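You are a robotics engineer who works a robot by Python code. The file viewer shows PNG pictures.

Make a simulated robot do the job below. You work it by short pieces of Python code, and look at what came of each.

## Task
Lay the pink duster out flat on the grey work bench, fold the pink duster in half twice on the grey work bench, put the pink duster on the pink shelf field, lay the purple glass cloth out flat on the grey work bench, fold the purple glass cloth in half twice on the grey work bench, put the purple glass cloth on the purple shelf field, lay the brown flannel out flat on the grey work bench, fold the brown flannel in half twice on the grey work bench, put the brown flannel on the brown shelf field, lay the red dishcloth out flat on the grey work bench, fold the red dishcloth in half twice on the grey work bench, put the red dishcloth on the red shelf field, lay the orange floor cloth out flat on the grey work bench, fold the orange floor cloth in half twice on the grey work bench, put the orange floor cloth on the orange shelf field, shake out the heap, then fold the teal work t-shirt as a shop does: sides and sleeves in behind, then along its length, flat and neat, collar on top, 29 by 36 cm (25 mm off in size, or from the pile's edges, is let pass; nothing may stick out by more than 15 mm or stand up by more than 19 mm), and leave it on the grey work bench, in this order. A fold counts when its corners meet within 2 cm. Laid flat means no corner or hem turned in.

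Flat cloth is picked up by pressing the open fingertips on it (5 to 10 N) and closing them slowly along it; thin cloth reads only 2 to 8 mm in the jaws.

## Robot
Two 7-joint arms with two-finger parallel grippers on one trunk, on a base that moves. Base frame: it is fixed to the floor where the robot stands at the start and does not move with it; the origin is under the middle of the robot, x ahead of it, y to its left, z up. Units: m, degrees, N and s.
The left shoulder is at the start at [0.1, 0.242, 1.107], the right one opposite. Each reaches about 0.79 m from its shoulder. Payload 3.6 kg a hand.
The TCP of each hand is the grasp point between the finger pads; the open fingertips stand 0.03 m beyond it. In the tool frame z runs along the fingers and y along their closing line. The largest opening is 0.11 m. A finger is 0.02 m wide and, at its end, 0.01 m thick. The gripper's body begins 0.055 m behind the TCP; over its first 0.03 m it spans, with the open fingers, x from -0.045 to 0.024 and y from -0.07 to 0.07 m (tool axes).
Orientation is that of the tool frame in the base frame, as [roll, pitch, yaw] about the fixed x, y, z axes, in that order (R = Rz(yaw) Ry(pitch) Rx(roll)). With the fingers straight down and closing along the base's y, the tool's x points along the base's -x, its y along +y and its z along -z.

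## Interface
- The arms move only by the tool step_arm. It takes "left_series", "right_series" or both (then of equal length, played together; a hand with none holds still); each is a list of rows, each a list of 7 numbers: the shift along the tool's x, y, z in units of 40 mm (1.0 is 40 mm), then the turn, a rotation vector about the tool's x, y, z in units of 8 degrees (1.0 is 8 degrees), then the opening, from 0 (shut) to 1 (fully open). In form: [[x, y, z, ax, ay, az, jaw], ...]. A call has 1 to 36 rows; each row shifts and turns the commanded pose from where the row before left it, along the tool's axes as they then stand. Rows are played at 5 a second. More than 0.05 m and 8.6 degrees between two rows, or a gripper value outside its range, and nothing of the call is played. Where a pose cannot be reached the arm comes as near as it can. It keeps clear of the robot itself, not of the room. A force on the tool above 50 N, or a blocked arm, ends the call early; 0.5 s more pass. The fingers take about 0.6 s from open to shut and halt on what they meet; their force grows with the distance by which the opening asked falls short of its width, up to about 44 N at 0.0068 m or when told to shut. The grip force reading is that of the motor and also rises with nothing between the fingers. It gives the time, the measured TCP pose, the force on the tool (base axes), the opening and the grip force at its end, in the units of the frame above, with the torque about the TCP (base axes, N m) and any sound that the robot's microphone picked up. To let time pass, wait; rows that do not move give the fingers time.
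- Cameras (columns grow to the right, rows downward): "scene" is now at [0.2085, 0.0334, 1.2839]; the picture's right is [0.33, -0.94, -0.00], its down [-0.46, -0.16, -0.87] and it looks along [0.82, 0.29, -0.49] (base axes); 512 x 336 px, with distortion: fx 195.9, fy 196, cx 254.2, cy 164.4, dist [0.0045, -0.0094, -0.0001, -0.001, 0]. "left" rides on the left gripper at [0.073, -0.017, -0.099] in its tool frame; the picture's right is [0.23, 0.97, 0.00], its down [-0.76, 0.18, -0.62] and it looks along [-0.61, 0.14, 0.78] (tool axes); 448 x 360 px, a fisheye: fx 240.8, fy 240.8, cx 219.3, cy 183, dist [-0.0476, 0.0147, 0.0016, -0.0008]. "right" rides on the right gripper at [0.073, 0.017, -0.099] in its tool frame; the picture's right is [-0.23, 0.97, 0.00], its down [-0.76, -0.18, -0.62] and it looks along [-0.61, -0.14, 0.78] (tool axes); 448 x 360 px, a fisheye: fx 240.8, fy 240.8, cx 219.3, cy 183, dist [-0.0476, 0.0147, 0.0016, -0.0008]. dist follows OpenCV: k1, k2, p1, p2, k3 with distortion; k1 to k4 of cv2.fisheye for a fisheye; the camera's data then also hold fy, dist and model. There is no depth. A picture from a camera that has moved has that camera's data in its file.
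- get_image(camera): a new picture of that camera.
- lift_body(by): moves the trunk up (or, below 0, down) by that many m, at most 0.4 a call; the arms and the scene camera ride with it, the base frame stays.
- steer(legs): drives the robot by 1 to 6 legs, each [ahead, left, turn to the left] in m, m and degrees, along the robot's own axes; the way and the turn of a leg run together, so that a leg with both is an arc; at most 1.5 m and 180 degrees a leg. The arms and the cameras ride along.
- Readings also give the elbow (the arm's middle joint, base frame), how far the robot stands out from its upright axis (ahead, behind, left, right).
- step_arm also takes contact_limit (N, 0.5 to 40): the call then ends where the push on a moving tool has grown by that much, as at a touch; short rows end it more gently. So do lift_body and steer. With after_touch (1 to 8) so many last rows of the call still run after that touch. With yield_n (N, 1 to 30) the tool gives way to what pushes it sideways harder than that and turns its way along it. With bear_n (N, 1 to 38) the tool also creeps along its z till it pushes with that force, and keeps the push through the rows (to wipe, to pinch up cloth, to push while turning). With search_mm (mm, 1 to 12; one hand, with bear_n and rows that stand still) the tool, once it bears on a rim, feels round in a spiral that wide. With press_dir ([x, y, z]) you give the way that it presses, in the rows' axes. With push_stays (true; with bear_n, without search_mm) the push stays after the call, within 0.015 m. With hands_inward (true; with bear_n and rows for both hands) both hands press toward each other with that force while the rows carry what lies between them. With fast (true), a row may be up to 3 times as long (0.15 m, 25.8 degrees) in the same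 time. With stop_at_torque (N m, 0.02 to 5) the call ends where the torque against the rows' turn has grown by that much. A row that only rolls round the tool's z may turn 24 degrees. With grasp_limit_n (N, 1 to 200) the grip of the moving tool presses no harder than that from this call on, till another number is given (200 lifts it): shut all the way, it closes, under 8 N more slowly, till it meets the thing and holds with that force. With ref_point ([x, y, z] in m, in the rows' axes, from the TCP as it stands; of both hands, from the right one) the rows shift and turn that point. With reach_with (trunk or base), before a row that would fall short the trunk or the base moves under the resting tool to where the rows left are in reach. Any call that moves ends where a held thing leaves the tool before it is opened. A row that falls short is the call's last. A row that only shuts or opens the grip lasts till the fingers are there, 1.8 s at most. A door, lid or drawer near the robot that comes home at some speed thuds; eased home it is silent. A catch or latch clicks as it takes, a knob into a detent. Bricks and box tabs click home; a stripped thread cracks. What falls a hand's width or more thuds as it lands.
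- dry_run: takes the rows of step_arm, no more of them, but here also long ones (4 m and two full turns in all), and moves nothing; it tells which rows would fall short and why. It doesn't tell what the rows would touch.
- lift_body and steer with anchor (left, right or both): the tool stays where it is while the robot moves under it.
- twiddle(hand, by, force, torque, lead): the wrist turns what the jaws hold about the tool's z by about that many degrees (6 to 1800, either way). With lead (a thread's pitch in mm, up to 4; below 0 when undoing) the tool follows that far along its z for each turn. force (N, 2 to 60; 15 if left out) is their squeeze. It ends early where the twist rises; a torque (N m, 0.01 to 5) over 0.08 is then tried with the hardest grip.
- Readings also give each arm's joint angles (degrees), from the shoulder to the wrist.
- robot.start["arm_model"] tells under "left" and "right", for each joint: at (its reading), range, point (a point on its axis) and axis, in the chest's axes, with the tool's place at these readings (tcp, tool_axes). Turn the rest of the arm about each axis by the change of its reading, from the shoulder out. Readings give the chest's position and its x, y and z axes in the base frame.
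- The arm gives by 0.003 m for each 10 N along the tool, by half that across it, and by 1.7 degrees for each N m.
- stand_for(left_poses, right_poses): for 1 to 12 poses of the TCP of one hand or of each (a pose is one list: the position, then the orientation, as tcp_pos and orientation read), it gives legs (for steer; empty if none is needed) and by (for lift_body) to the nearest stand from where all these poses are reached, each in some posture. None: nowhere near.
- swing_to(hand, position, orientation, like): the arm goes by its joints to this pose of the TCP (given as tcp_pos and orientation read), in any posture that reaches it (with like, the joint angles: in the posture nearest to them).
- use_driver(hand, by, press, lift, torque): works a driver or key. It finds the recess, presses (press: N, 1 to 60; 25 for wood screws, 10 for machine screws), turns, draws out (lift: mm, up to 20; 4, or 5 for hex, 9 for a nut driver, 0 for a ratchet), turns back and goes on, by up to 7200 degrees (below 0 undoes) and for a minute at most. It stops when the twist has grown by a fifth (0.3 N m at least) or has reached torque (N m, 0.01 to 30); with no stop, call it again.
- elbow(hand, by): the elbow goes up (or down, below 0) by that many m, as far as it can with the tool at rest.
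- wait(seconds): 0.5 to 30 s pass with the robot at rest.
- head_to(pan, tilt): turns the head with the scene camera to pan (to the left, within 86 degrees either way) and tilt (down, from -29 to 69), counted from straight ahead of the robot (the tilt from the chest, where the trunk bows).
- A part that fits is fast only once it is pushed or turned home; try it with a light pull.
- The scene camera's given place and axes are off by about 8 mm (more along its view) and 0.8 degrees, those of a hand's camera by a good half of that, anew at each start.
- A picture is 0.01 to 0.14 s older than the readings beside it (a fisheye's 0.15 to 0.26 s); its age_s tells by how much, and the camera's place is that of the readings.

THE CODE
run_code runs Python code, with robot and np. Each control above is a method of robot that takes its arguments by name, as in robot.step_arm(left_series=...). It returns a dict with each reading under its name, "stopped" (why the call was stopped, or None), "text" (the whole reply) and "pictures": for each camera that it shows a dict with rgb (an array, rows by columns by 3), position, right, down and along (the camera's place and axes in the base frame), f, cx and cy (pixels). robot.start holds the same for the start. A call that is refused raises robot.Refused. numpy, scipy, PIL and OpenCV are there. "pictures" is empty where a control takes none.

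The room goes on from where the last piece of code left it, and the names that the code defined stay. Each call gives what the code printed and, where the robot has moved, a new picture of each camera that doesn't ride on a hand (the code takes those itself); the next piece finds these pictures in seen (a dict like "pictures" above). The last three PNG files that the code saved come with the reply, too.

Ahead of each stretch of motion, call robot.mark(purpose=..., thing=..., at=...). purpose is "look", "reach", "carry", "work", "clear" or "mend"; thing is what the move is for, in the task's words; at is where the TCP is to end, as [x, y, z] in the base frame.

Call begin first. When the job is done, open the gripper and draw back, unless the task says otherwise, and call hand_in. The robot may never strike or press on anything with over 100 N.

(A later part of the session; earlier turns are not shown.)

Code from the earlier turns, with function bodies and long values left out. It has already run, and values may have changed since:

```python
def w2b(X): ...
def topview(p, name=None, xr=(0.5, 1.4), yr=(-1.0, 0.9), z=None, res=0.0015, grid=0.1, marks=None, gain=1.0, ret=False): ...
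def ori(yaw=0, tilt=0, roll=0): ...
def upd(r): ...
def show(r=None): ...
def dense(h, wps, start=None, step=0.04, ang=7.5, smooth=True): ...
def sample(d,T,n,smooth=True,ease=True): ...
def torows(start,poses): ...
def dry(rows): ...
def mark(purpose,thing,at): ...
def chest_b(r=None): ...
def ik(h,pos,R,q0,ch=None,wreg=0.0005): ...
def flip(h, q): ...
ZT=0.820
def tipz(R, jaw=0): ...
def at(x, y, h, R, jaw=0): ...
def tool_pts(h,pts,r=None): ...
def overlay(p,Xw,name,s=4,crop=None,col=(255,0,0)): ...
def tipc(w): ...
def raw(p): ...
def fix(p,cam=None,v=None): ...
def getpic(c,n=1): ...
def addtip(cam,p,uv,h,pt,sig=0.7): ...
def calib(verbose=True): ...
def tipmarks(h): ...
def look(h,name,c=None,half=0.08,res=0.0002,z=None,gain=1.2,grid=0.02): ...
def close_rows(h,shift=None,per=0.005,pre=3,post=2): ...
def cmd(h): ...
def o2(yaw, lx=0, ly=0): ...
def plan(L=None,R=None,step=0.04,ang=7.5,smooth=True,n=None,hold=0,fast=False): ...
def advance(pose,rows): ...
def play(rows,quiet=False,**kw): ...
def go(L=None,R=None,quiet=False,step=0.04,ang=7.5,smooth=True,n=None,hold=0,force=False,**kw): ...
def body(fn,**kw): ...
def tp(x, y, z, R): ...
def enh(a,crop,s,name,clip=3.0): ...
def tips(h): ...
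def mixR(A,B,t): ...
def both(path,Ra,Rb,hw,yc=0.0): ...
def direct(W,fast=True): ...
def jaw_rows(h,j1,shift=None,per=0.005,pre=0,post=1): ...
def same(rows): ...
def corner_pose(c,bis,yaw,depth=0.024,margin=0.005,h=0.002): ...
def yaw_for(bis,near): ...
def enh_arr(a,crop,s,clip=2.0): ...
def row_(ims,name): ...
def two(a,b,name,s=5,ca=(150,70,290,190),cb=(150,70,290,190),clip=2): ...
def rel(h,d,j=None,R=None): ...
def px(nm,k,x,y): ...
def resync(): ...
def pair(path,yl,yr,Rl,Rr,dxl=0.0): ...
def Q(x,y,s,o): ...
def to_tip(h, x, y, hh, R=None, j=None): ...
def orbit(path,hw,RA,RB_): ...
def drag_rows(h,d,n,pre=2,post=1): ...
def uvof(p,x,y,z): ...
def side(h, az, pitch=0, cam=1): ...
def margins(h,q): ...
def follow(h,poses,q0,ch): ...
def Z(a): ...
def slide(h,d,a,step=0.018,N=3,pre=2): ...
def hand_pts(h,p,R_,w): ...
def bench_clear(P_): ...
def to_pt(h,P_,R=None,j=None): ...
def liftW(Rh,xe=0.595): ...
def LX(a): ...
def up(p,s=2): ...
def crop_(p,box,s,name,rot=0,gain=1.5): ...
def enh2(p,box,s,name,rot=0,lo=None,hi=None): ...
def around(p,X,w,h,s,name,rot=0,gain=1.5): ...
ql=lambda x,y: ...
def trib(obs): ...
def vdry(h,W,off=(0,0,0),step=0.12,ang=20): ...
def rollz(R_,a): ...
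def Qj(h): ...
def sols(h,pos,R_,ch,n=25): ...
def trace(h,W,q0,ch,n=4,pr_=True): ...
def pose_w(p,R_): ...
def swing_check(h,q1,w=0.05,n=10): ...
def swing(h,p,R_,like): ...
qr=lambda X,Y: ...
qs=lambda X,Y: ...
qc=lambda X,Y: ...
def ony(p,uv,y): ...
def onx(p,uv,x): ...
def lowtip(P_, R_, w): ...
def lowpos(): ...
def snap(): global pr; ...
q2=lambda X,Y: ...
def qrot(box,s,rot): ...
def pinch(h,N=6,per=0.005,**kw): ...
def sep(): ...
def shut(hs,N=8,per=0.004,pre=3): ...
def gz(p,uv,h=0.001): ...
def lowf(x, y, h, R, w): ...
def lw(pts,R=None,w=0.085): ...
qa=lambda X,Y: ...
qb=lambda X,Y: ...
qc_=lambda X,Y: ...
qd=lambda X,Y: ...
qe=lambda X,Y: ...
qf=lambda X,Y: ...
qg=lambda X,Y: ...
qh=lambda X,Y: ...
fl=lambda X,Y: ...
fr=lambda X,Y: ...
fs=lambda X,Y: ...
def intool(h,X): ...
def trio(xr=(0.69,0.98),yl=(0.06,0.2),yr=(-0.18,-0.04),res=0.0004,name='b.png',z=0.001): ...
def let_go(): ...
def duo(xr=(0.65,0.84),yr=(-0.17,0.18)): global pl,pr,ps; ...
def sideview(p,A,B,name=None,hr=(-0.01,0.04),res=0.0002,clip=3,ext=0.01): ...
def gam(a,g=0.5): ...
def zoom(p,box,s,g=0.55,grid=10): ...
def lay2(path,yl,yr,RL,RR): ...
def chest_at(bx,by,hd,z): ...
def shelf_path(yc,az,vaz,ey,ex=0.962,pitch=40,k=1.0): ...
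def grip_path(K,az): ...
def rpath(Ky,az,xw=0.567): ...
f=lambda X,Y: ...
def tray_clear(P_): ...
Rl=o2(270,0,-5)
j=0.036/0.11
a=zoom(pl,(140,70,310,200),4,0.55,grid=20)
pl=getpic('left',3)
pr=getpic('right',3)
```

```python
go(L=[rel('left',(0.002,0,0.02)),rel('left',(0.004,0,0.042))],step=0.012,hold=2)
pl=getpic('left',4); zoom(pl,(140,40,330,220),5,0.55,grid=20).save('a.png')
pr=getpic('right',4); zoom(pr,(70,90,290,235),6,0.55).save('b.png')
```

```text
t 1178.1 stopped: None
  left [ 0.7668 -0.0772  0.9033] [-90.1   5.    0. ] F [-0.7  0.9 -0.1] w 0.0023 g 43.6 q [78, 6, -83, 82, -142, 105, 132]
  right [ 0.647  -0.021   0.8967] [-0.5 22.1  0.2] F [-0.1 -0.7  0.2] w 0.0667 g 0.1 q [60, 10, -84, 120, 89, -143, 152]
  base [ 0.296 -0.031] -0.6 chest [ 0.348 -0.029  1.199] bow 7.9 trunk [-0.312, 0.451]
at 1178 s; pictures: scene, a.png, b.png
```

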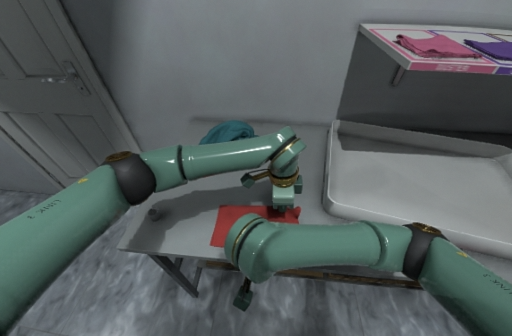

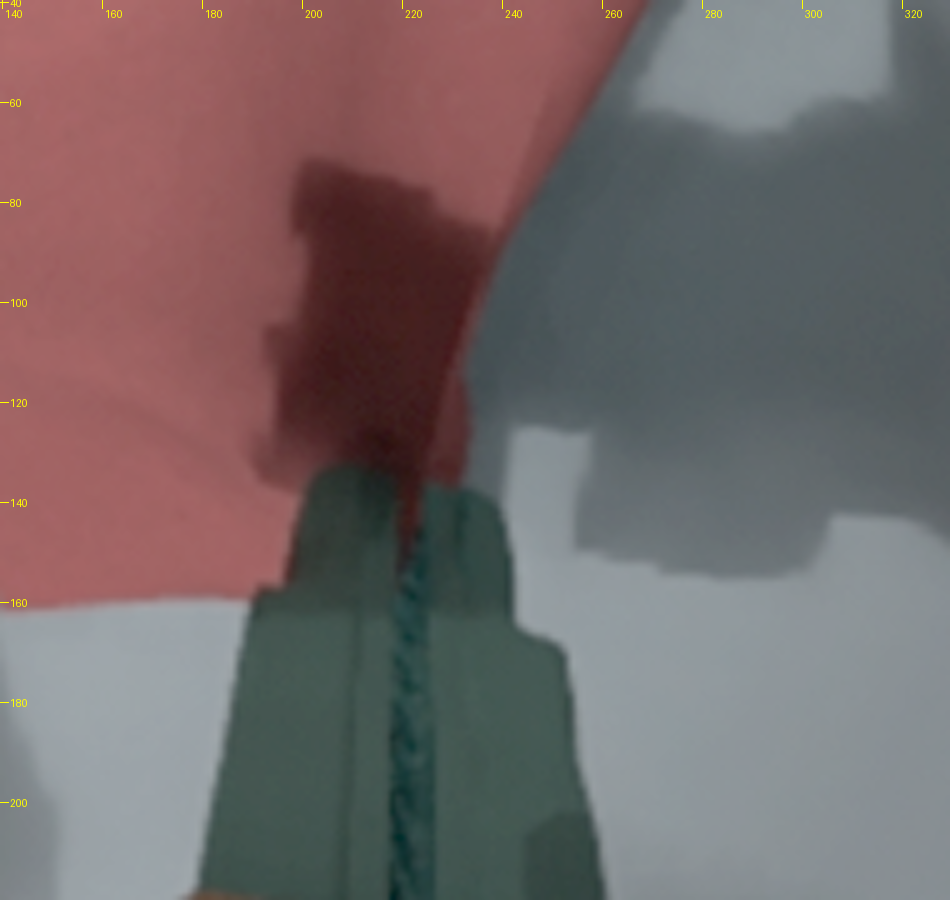

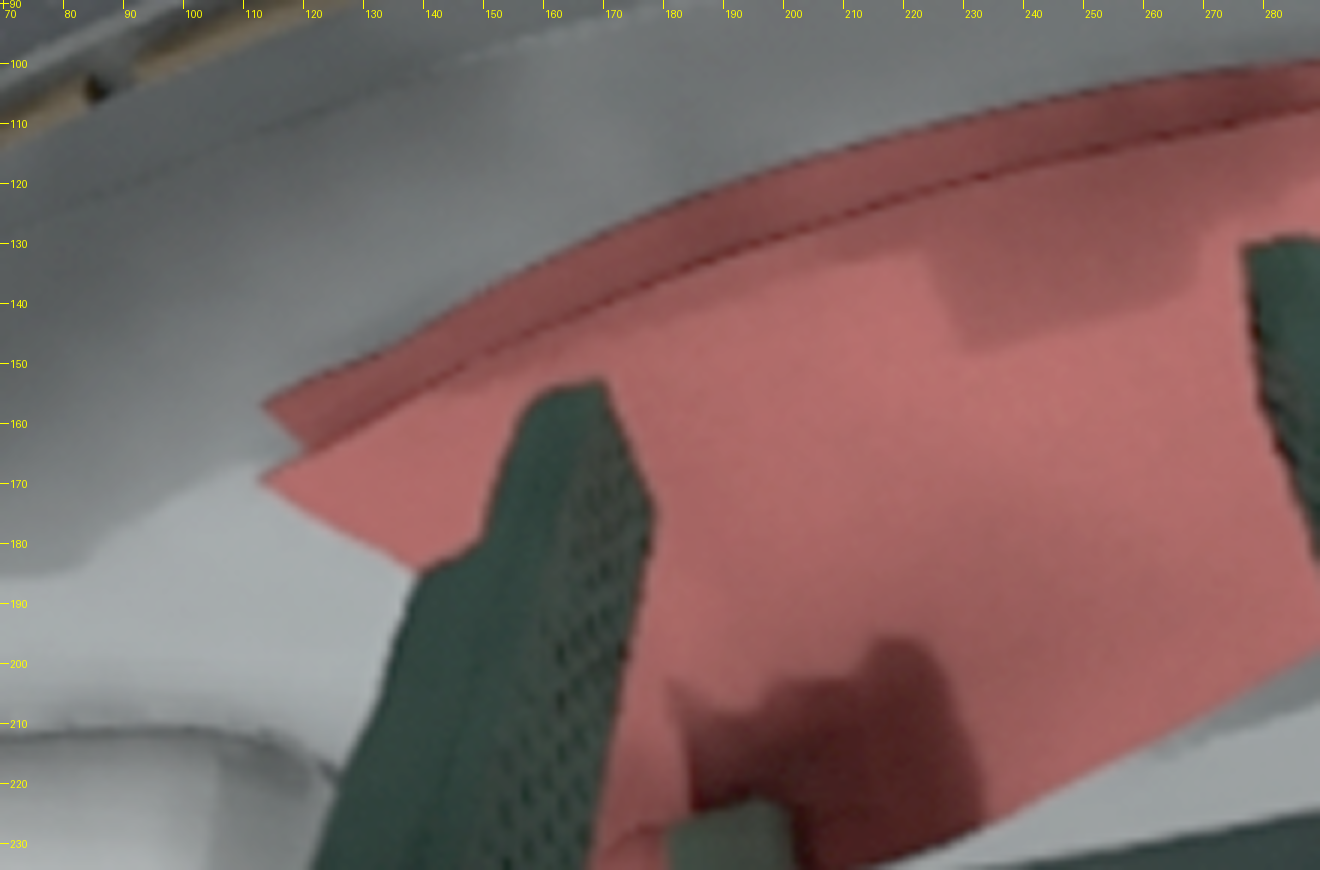

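```python
Rv=ori(66,48); R1=ori(30,32)
mark('look','red dishcloth',(0.69,-0.20,0.87))
go(R=[(tp(0.665,-0.12,ZT+0.055,R1),R1,0.7),(tp(0.70,-0.172,ZT+0.03,Rv),Rv,0.8)],step=0.035,hold=1)
pr=getpic('right',8); prV5=pr
zoom(pr,(110,90,310,240),7,0.5,grid=20).save('b.png')
ps=getpic('scene',5); zoom(ps,(200,180,330,260),9,0.6).save('a.png')
```

```text
t 1181.1 stopped: None
  left [ 0.7668 -0.0774  0.9032] [-90.1   5.    0. ] F [-0.2 -0.1  0.2] w 0.0023 g 44.2 q [78, 6, -83, 82, -142, 105, 132]
  right [ 0.6939 -0.193   0.8693] [66.  47.9  0. ] F [-0.   0.1 -0.4] w 0.0879 g 0.1 q [60, 66, -89, 123, 73, -28, -3]
  base [ 0.296 -0.031] -0.6 chest [ 0.348 -0.03   1.199] bow 7.9 trunk [-0.312, 0.451]
at 1181 s; pictures: scene, b.png, a.png
```

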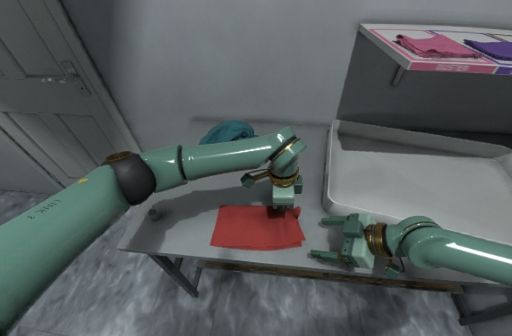

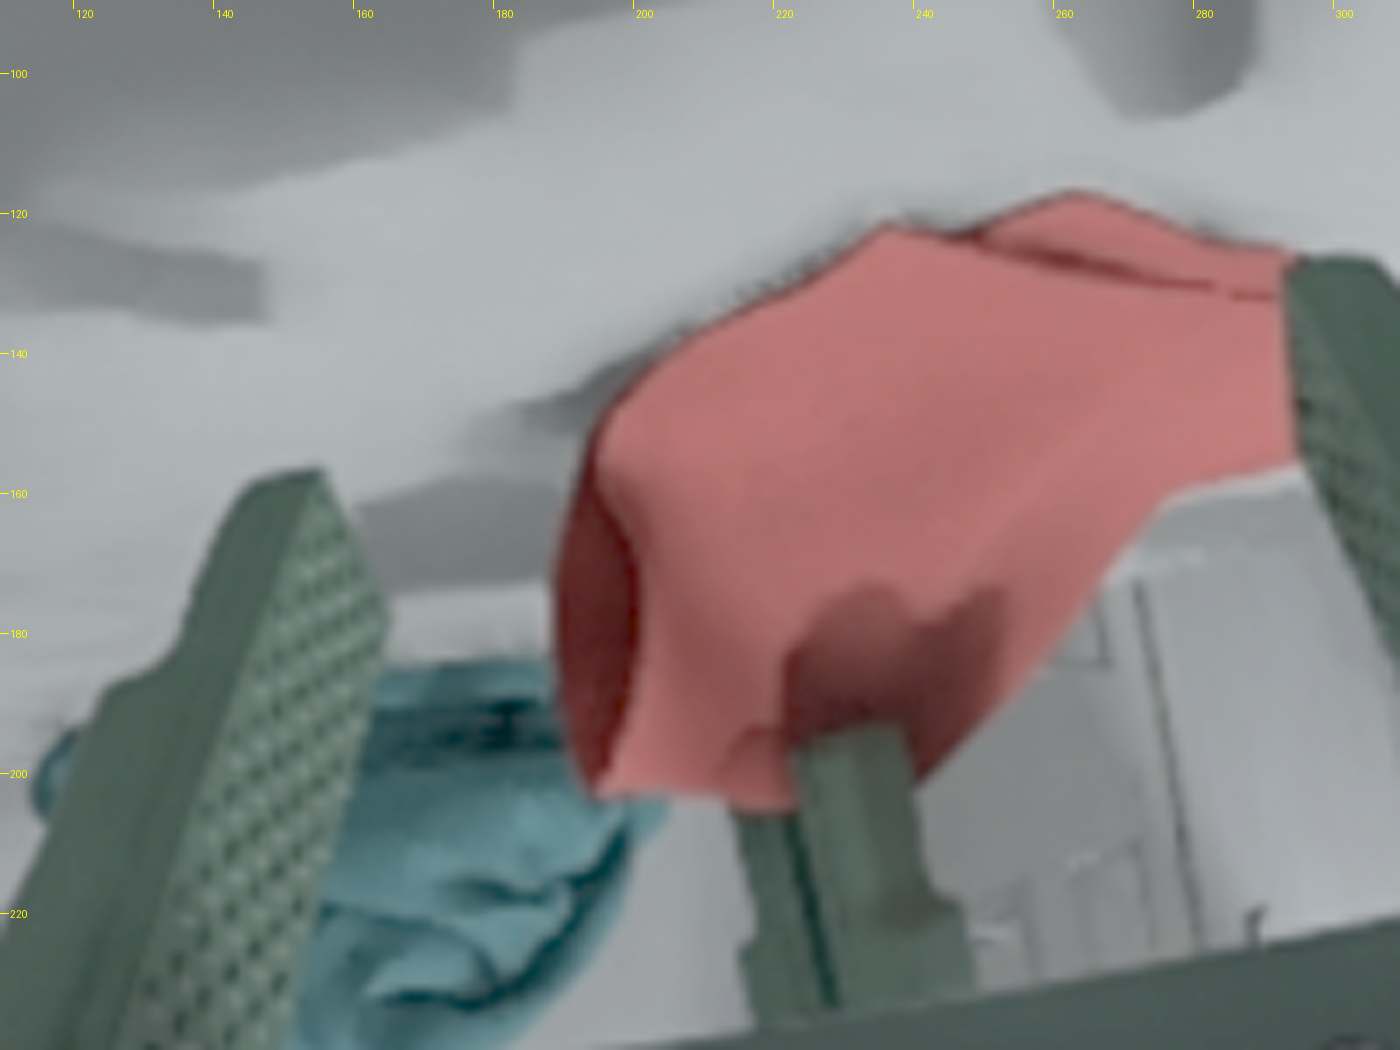

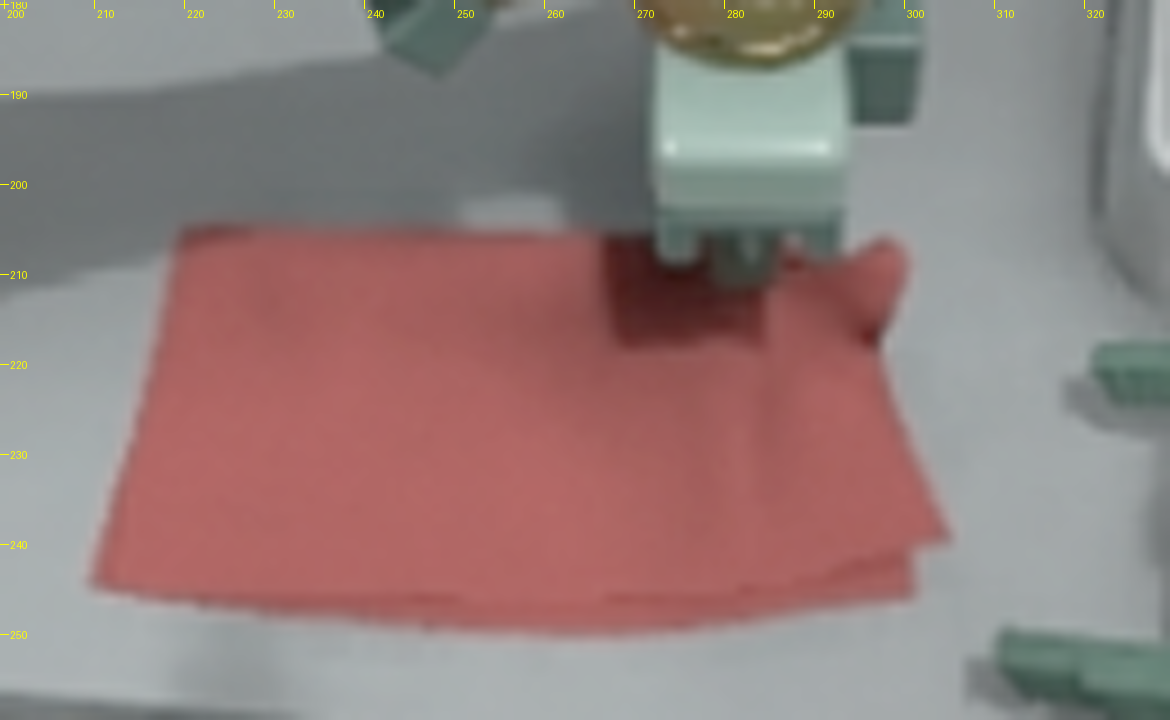

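```python
go(L=[to_tip('left',0.782,-0.080,0.048,Rl,0),to_tip('left',0.790,-0.080,0.032,Rl,0)],step=0.008,hold=1)
pr=getpic('right',4); a=zoom(pr,(130,100,310,220),4,0.5,grid=20); pl=getpic('left',3); b=zoom(pl,(160,40,320,200),3,0.55,grid=20); row_([a,b],'a.png')
go(L=[to_tip('left',0.786,-0.080,0.022,Rl,0),to_tip('left',0.778,-0.080,0.016,Rl,0)],step=0.008,hold=1)
pr=getpic('right',4); a=zoom(pr,(130,100,310,220),4,0.5,grid=20); pl=getpic('left',3); b=zoom(pl,(160,40,320,200),3,0.55,grid=20); row_([a,b],'b.png')
ps=getpic('scene',5); topview(ps,'c.png',xr=(0.62,0.84),yr=(-0.18,0.18),res=0.0003,grid=0.02,gain=1.4)
```

```text
t 1182.5 stopped: None
  left [ 0.7894 -0.0783  0.8825] [-90.1   5.    0. ] F [ 0.2 -0.1  0.7] w 0.0023 g 44.4 q [77, 4, -83, 74, -141, 102, 128]
  right [ 0.6936 -0.194   0.8701] [66. 48. -0.] F [0.  0.  0.7] w 0.0879 g 0.0 q [60, 66, -89, 123, 73, -28, -3]
  base [ 0.296 -0.031] -0.6 chest [ 0.348 -0.03   1.199] bow 7.9 trunk [-0.312, 0.451]
t 1183.5 stopped: None
  left [ 0.7783 -0.0766  0.8664] [-90.1   5.    0. ] F [0.3 0.  0.7] w 0.0023 g 43.6 q [75, 4, -84, 76, -142, 100, 130]
  right [ 0.6937 -0.194   0.8701] [66. 48. -0.] F [0.  0.  0.3] w 0.0879 g 0.0 q [60, 66, -89, 123, 73, -28, -3]
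  base [ 0.296 -0.031] -0.6 chest [ 0.348 -0.03   1.199] bow 7.9 trunk [-0.312, 0.451]
at 1184 s; pictures: scene, a.png, b.png, c.png
```

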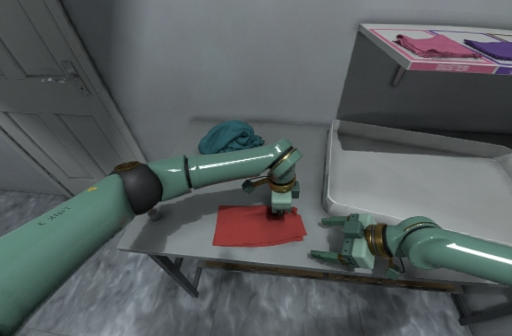

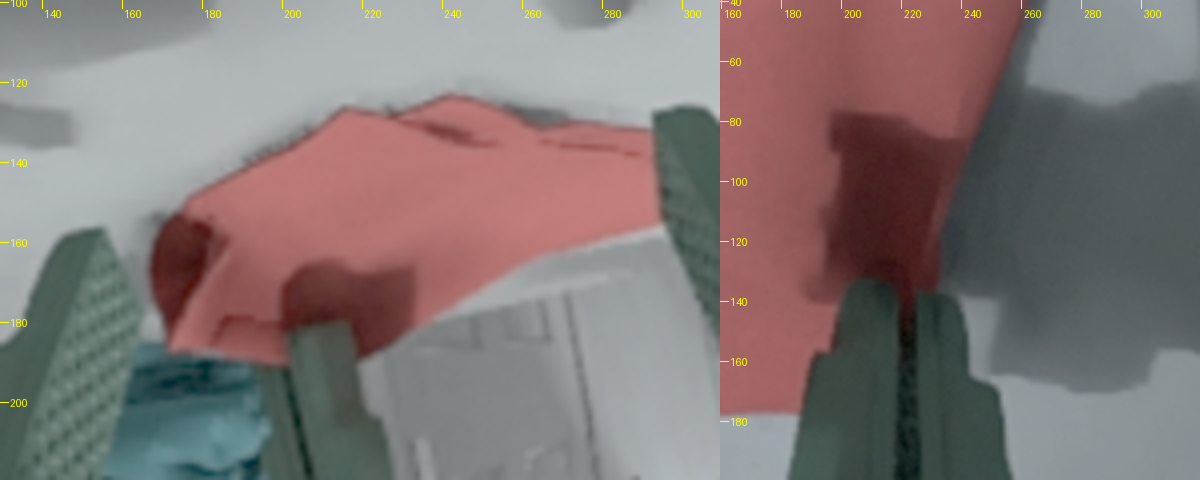

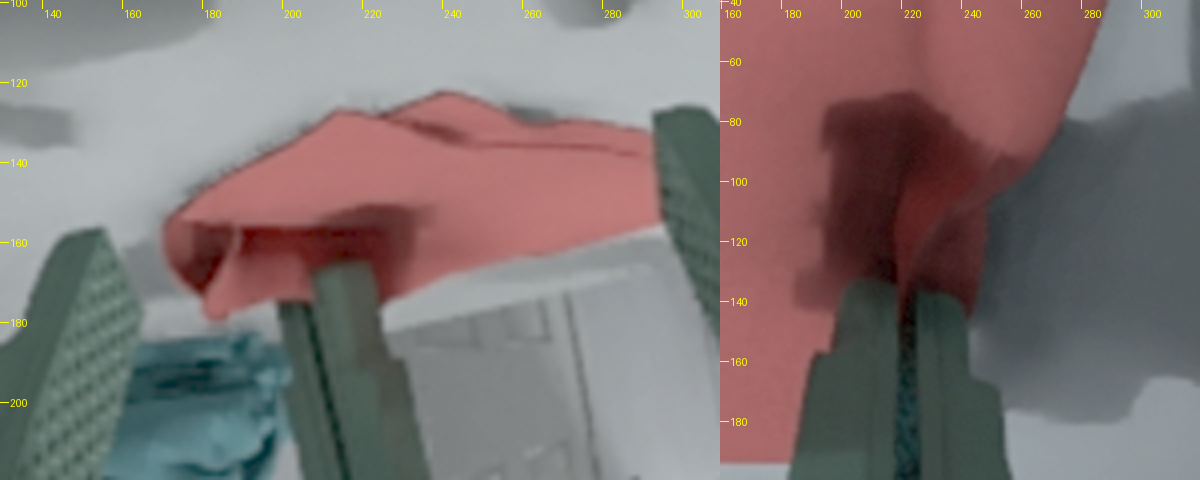

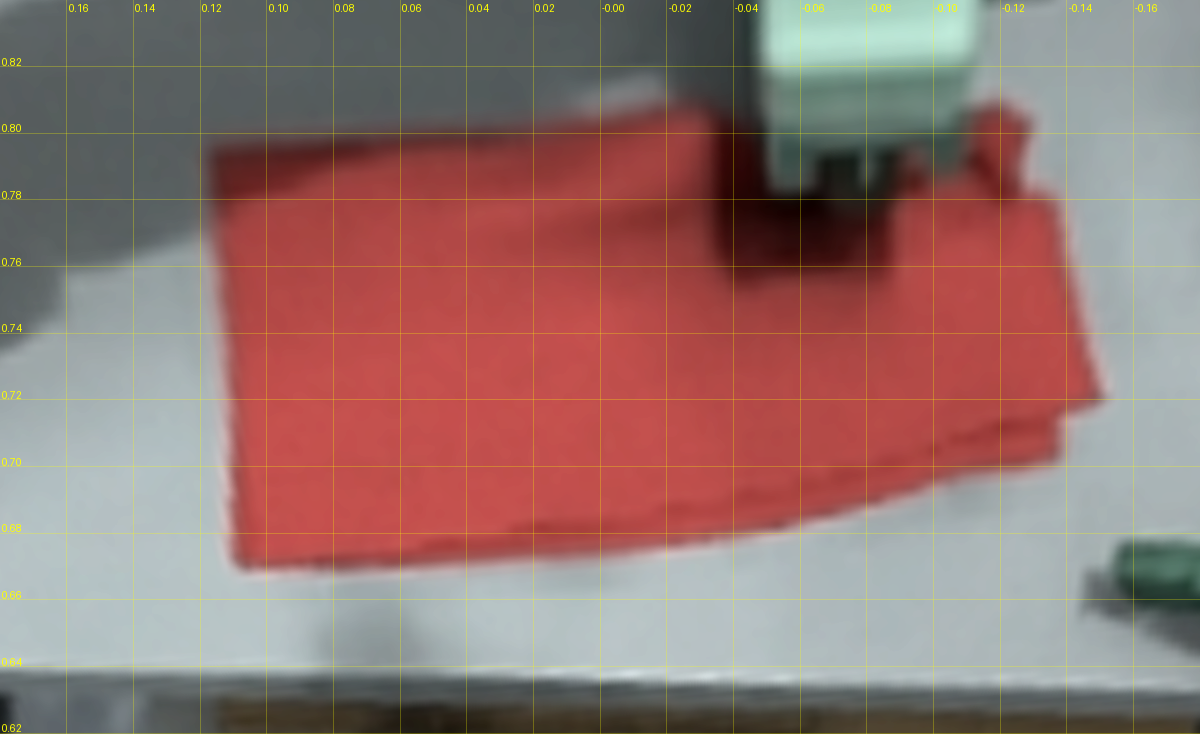

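```python
go(L=[to_tip('left',0.788,-0.080,0.030,Rl,0),to_tip('left',0.797,-0.080,0.036,Rl,0)],step=0.008,hold=1,quiet=True)
pr=getpic('right',3); a=zoom(pr,(130,100,310,220),4,0.5,grid=20)
play({'left':[[0,0,0,0,0,0,0.15],[0,0,-0.1,0,0,0,0.2],[0,0,-0.3,0,0,0,0.25],[0,0,-0.4,0,0,0,0.3]]},quiet=True)
Rl2=ori(200,18)
go(L=[(tp(0.815,-0.065,ZT+0.06,Rl2),Rl2,0.7)],step=0.03,hold=1)
pr=getpic('right',4); row_([a,zoom(pr,(130,100,310,220),4,0.5,grid=20)],'a.png'); pl=getpic('left',4); zoom(pl,(100,40,330,210),5,0.55,grid=20).save('b.png')
ps=getpic('scene',5); topview(ps,'c.png',xr=(0.62,0.86),yr=(-0.18,0.18),res=0.0003,grid=0.02,gain=1.4)
```

```text
t 1188.9 stopped: None
  left [ 0.8252 -0.0607  0.9066] [-159.9   17.9    0. ] F [-0.8  0.  -0.2] w 0.0769 g 0.0 q [86, -4, -91, 44, -115, 107, 34]
  right [ 0.6937 -0.194   0.8701] [66. 48. -0.] F [ 0.9  0.1 -0.5] w 0.0879 g 0.0 q [60, 66, -89, 123, 73, -28, -3]
  base [ 0.296 -0.031] -0.6 chest [ 0.348 -0.03   1.199] bow 7.9 trunk [-0.312, 0.451]
at 1189 s; pictures: scene, a.png, b.png, c.png
```

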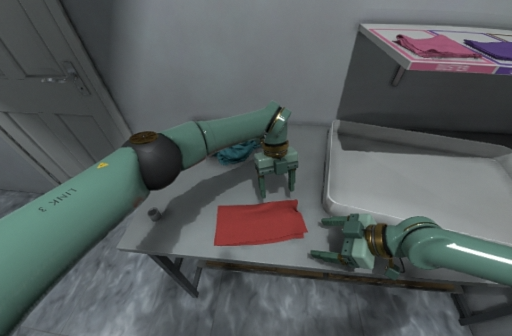

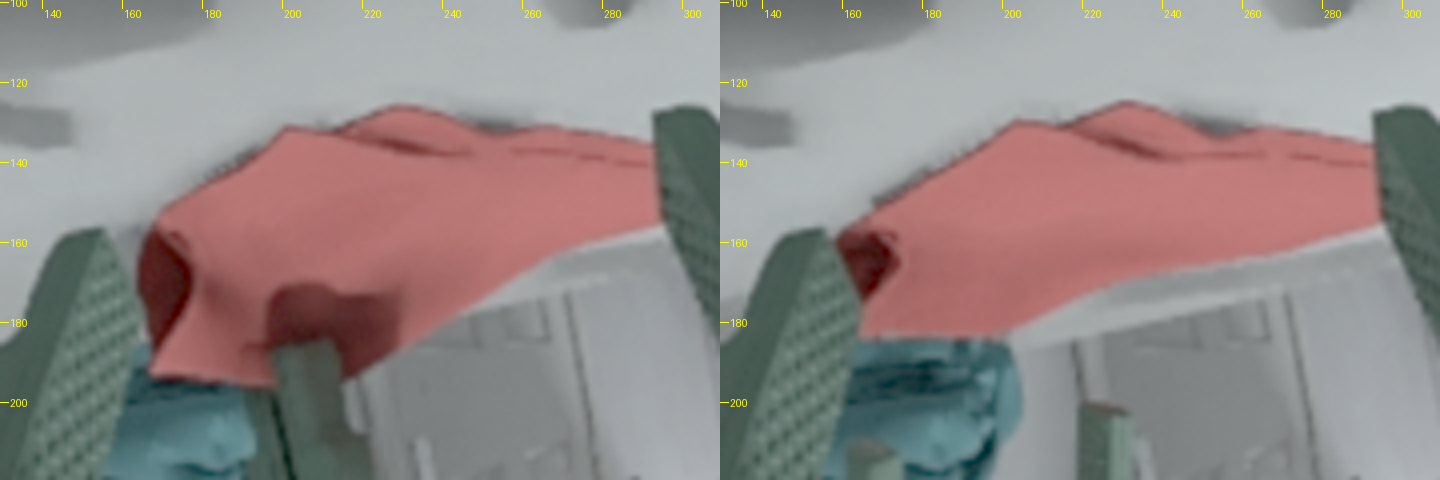

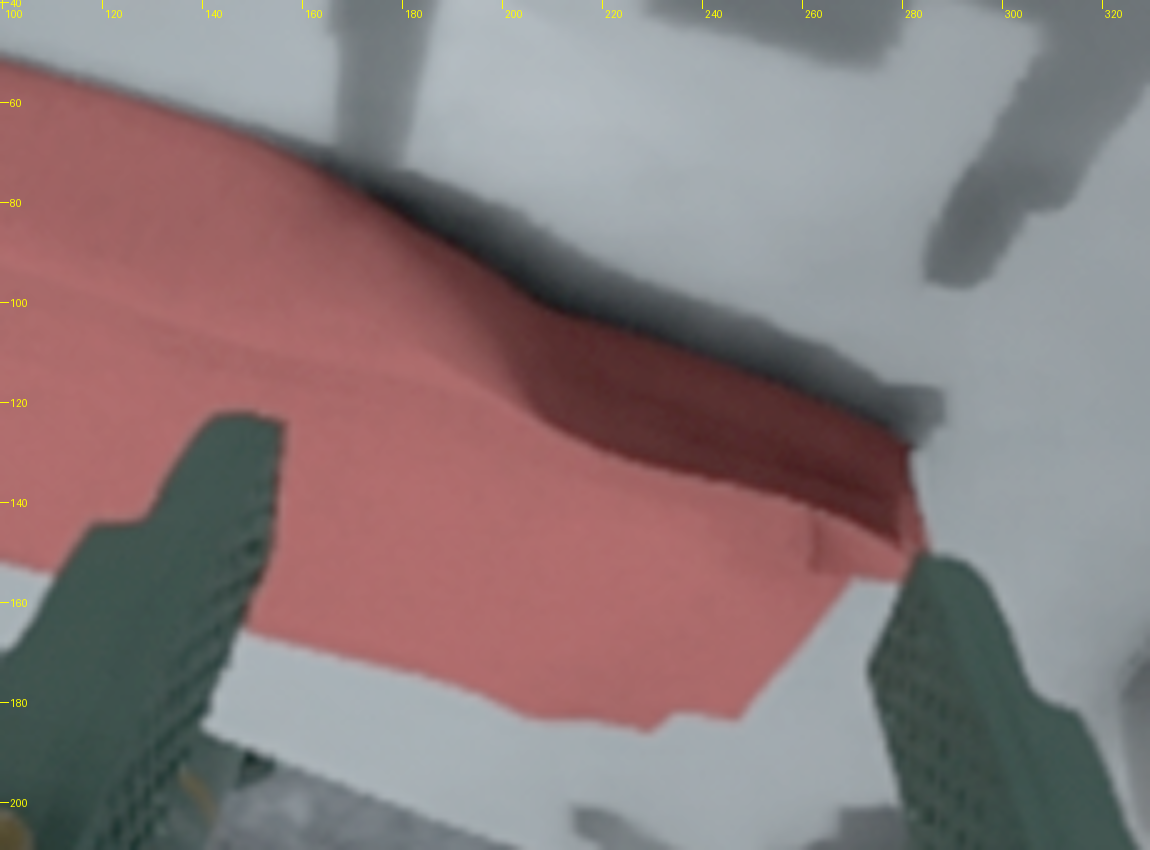

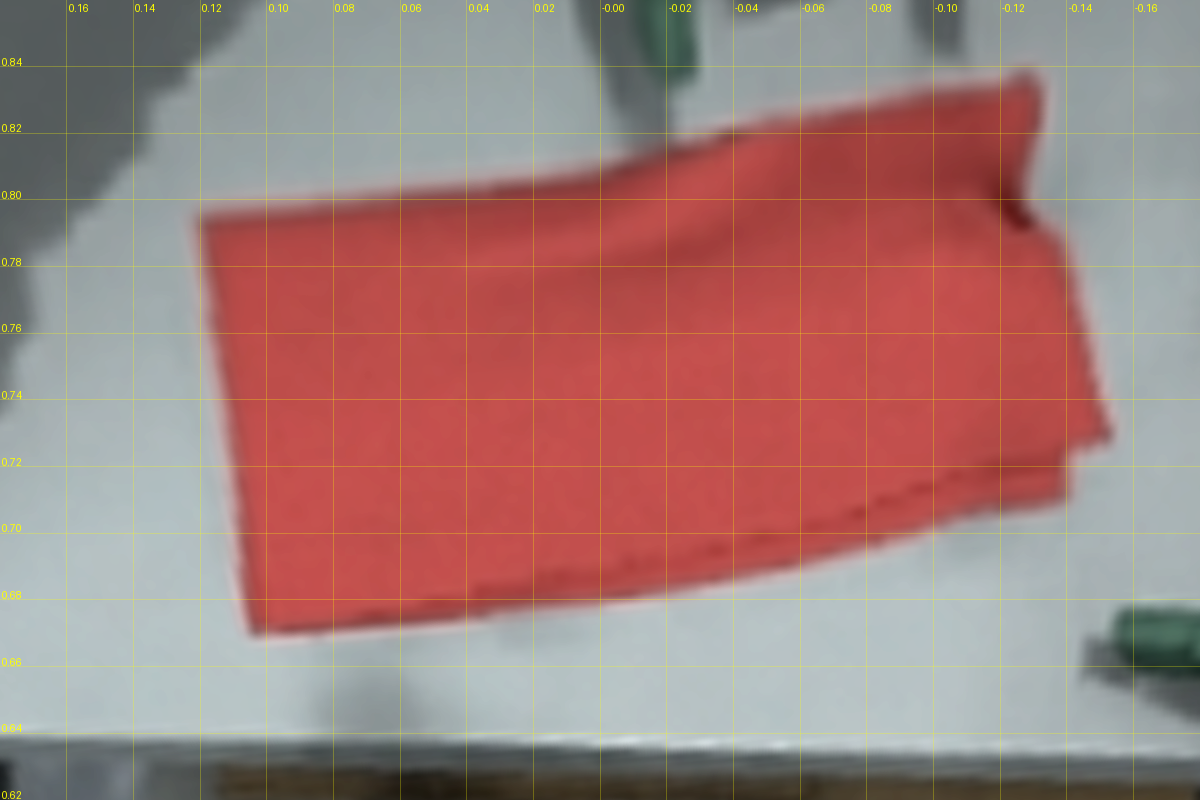

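```python
Rr=o2(100,0,0)
mark('mend','red dishcloth',at(0.733,-0.146,0.001,Rr))
go(R=[(at(0.735,-0.16,0.035,ori(88,18)),ori(88,18),0.3),(at(0.752,-0.1475,0.012,Rr),Rr,0.0)],L=[(tp(0.825,-0.045,ZT+0.06,Rl2),Rl2,0.55)],step=0.03,hold=1)
pr=getpic('right',4); topview(pr,'a.png',xr=(0.68,0.86),yr=(-0.18,-0.06),res=0.0002,grid=0.02,gain=1.7,z=ZT+0.002,marks=tipmarks('right'))
zoom(pr,(110,80,330,220),5,0.5,grid=20).save('b.png')
```

```text
t 1191.2 stopped: None
  left [ 0.8336 -0.0412  0.9081] [-159.7   18.1    0. ] F [-0.5 -0.8  0.3] w 0.0601 g 0.1 q [87, -2, -92, 44, -114, 107, 31]
  right [ 0.756  -0.1484  0.8603] [99.8 -0.2 -0. ] F [ 0.1 -0.8 -1.1] w 0.0 g 33.6 q [88, 29, -104, 99, 103, -87, -2]
  base [ 0.296 -0.031] -0.6 chest [ 0.349 -0.032  1.2  ] bow 7.9 trunk [-0.312, 0.451]
at 1191 s; pictures: scene, a.png, b.png
```

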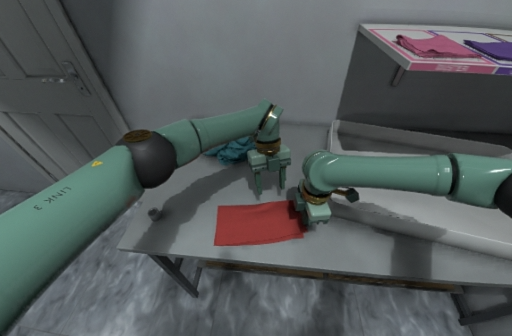

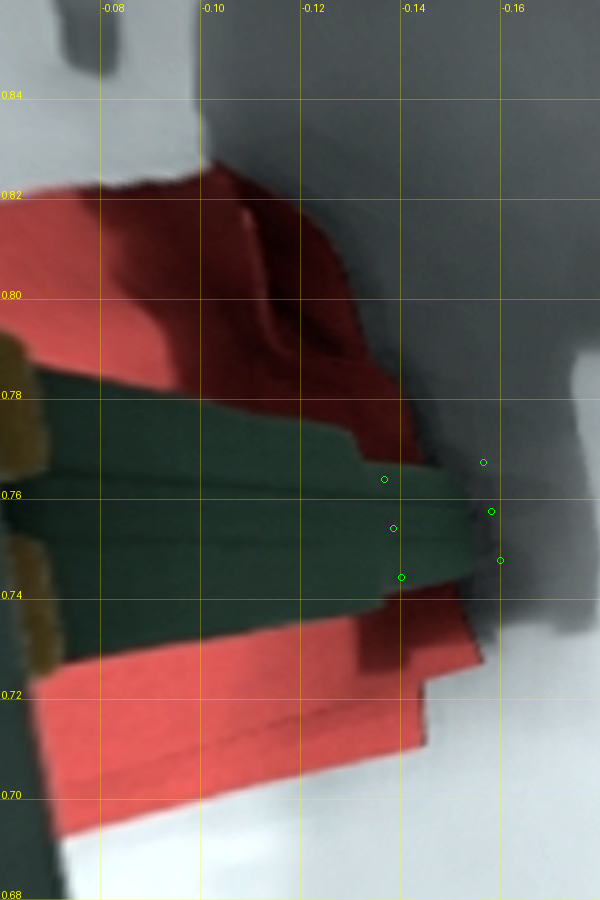

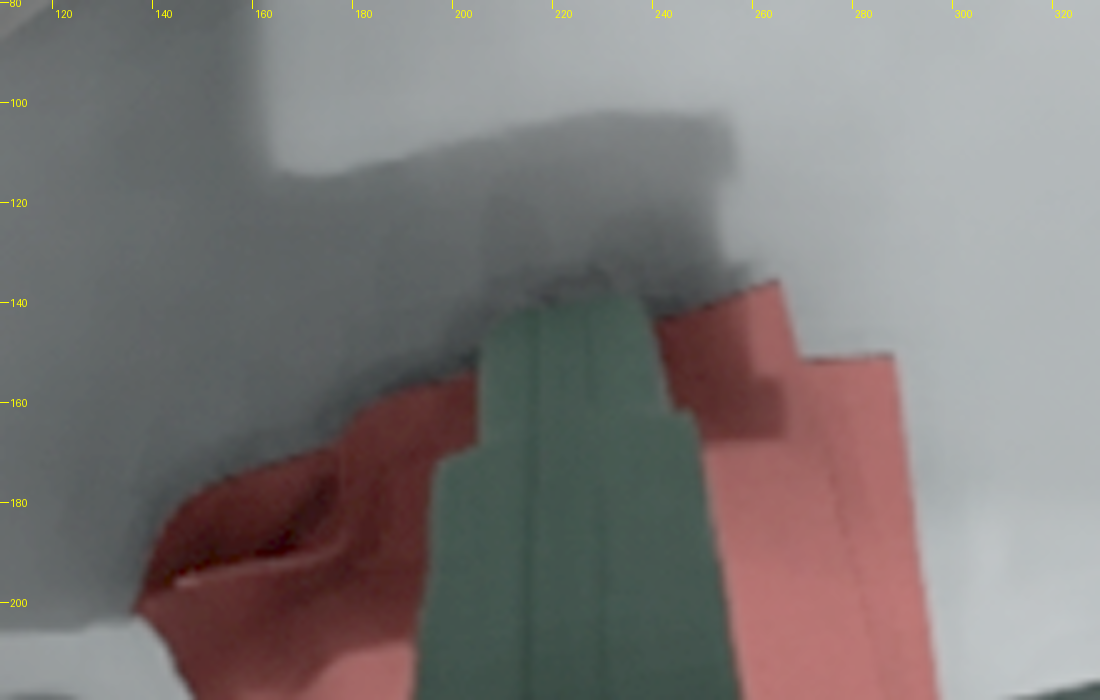

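```python
go(R=[to_tip('right',0.754,-0.1515,0.002,Rr,0)],step=0.008,quiet=True)
slide('right',(-0.016,0.004),0,step=0.005,pre=4,N=2.5)
pr=getpic('right',4); topview(pr,'a.png',xr=(0.68,0.86),yr=(-0.18,-0.06),res=0.0002,grid=0.02,gain=1.7,z=ZT+0.002,marks=tipmarks('right'))
pl=getpic('left',4); row_([zoom(pr,(110,80,330,220),4,0.5,grid=20),zoom(pl,(130,60,340,210),4,0.55,grid=20)],'b.png')
```

```text
t 1193.9 stopped: None
  left [ 0.8335 -0.041   0.908 ] [-159.8   18.1    0. ] F [-0.2  0.3 -0.3] w 0.0601 g 0.0 q [87, -2, -92, 44, -114, 107, 31]
  right [ 0.7365 -0.1474  0.8527] [99.8 -0.2 -0.1] F [0.4 0.3 2.2] w 0.0 g 34.3 q [87, 30, -105, 103, 100, -86, 2]
  base [ 0.296 -0.031] -0.6 chest [ 0.349 -0.032  1.2  ] bow 7.9 trunk [-0.312, 0.451]
at 1194 s; pictures: scene, a.png, b.png
```

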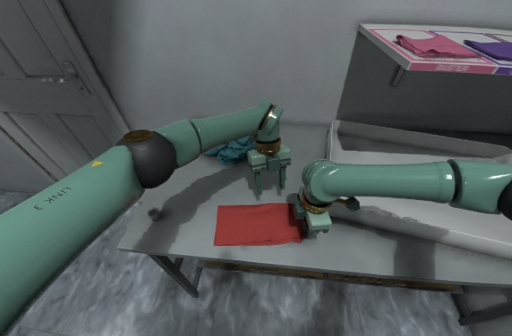

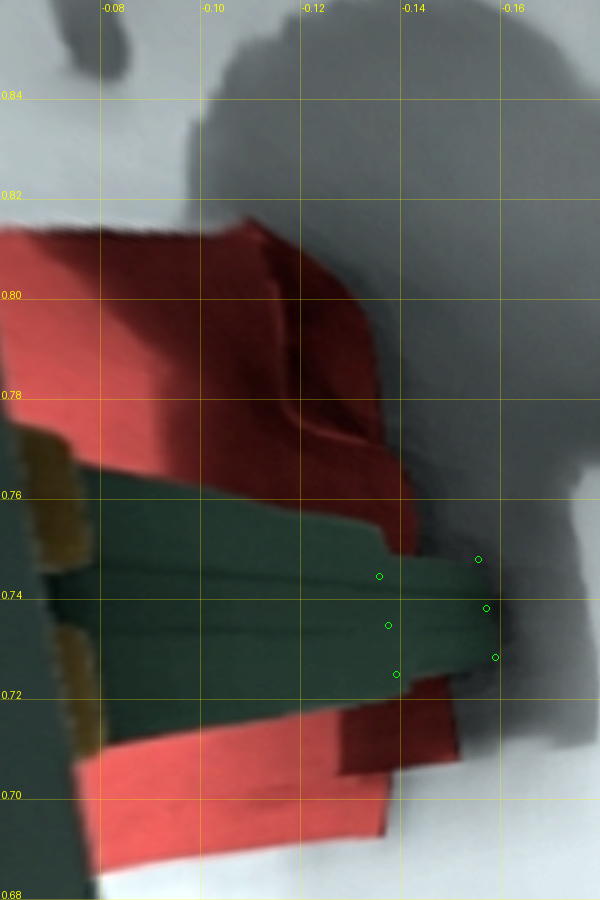

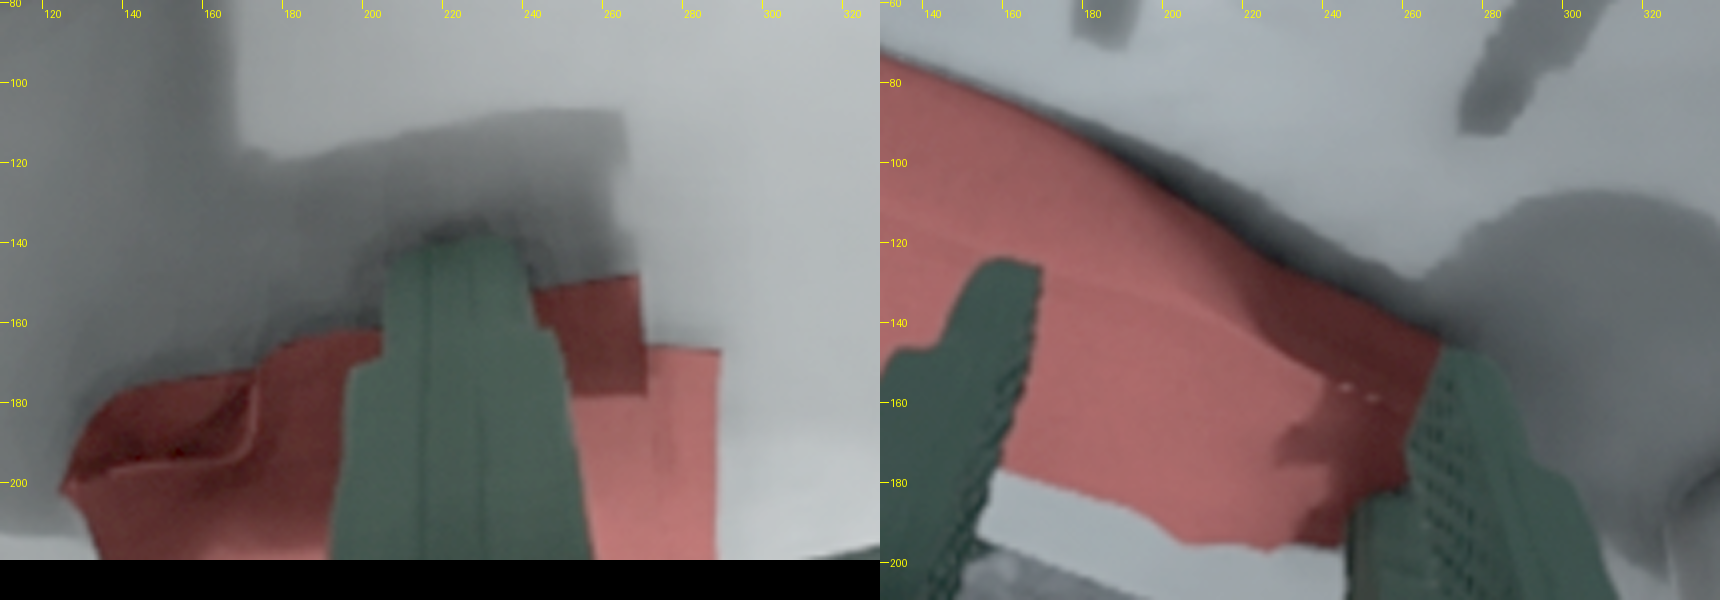

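```python
import inspect
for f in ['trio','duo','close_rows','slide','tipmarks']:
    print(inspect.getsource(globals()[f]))
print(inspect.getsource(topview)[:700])
show()
ps=getpic('scene',3); pl=getpic('left',3); pr=getpic('right',3)
up(pl['rgb'],2).save('a.png') if False else None
zoom(pl,(0,0,448,360),2.2,grid=50).save('a.png'); zoom(pr,(0,0,448,360),2.2,grid=50).save('b.png'); zoom(ps,(0,0,512,336),2,grid=50).save('c.png')
```

```text
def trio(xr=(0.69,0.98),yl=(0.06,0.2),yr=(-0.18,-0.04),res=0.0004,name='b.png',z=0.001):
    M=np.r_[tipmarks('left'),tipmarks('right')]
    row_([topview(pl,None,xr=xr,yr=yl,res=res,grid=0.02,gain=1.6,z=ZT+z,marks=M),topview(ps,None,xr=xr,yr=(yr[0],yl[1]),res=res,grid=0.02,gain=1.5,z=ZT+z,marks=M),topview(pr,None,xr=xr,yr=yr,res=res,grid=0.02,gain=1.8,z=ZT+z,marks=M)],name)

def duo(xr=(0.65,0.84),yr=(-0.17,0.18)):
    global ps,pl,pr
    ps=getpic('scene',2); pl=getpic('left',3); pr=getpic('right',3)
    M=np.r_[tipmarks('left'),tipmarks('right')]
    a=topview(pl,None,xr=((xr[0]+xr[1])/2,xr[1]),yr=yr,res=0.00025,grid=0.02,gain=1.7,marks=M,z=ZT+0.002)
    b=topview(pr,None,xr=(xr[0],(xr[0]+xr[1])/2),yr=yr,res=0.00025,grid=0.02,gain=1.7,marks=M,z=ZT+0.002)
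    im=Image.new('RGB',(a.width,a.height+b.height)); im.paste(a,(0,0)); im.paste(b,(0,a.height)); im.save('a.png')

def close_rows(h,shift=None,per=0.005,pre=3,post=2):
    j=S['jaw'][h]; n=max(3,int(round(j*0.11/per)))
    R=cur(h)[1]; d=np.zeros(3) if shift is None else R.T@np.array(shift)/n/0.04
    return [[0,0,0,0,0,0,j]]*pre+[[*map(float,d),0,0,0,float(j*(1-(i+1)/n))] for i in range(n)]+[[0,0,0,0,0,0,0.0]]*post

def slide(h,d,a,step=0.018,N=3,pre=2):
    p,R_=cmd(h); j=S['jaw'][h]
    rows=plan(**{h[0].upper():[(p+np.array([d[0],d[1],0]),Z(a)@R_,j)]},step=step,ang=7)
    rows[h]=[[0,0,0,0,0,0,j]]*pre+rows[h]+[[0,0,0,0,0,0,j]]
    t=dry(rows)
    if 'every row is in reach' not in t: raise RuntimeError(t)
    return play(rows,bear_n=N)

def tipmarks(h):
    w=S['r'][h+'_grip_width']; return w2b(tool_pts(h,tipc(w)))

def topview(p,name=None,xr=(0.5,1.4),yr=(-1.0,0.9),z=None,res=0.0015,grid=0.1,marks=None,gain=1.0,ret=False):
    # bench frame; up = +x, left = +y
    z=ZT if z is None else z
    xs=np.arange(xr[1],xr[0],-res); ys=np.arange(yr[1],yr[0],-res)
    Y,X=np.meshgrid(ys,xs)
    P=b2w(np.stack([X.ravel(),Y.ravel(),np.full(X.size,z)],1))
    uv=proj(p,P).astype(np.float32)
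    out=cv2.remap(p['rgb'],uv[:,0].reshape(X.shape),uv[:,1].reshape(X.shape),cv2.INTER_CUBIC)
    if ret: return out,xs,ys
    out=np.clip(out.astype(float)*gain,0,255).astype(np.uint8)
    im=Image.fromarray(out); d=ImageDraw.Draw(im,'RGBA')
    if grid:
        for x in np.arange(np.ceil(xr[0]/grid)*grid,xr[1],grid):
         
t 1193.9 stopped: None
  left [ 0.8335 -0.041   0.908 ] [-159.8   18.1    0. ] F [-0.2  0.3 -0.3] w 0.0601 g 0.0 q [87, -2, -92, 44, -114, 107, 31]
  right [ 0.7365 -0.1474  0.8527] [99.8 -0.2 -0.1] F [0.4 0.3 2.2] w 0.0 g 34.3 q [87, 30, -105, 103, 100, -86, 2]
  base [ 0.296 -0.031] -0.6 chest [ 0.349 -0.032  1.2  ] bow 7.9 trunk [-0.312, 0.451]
at 1194 s; pictures: a.png, b.png, c.png
```

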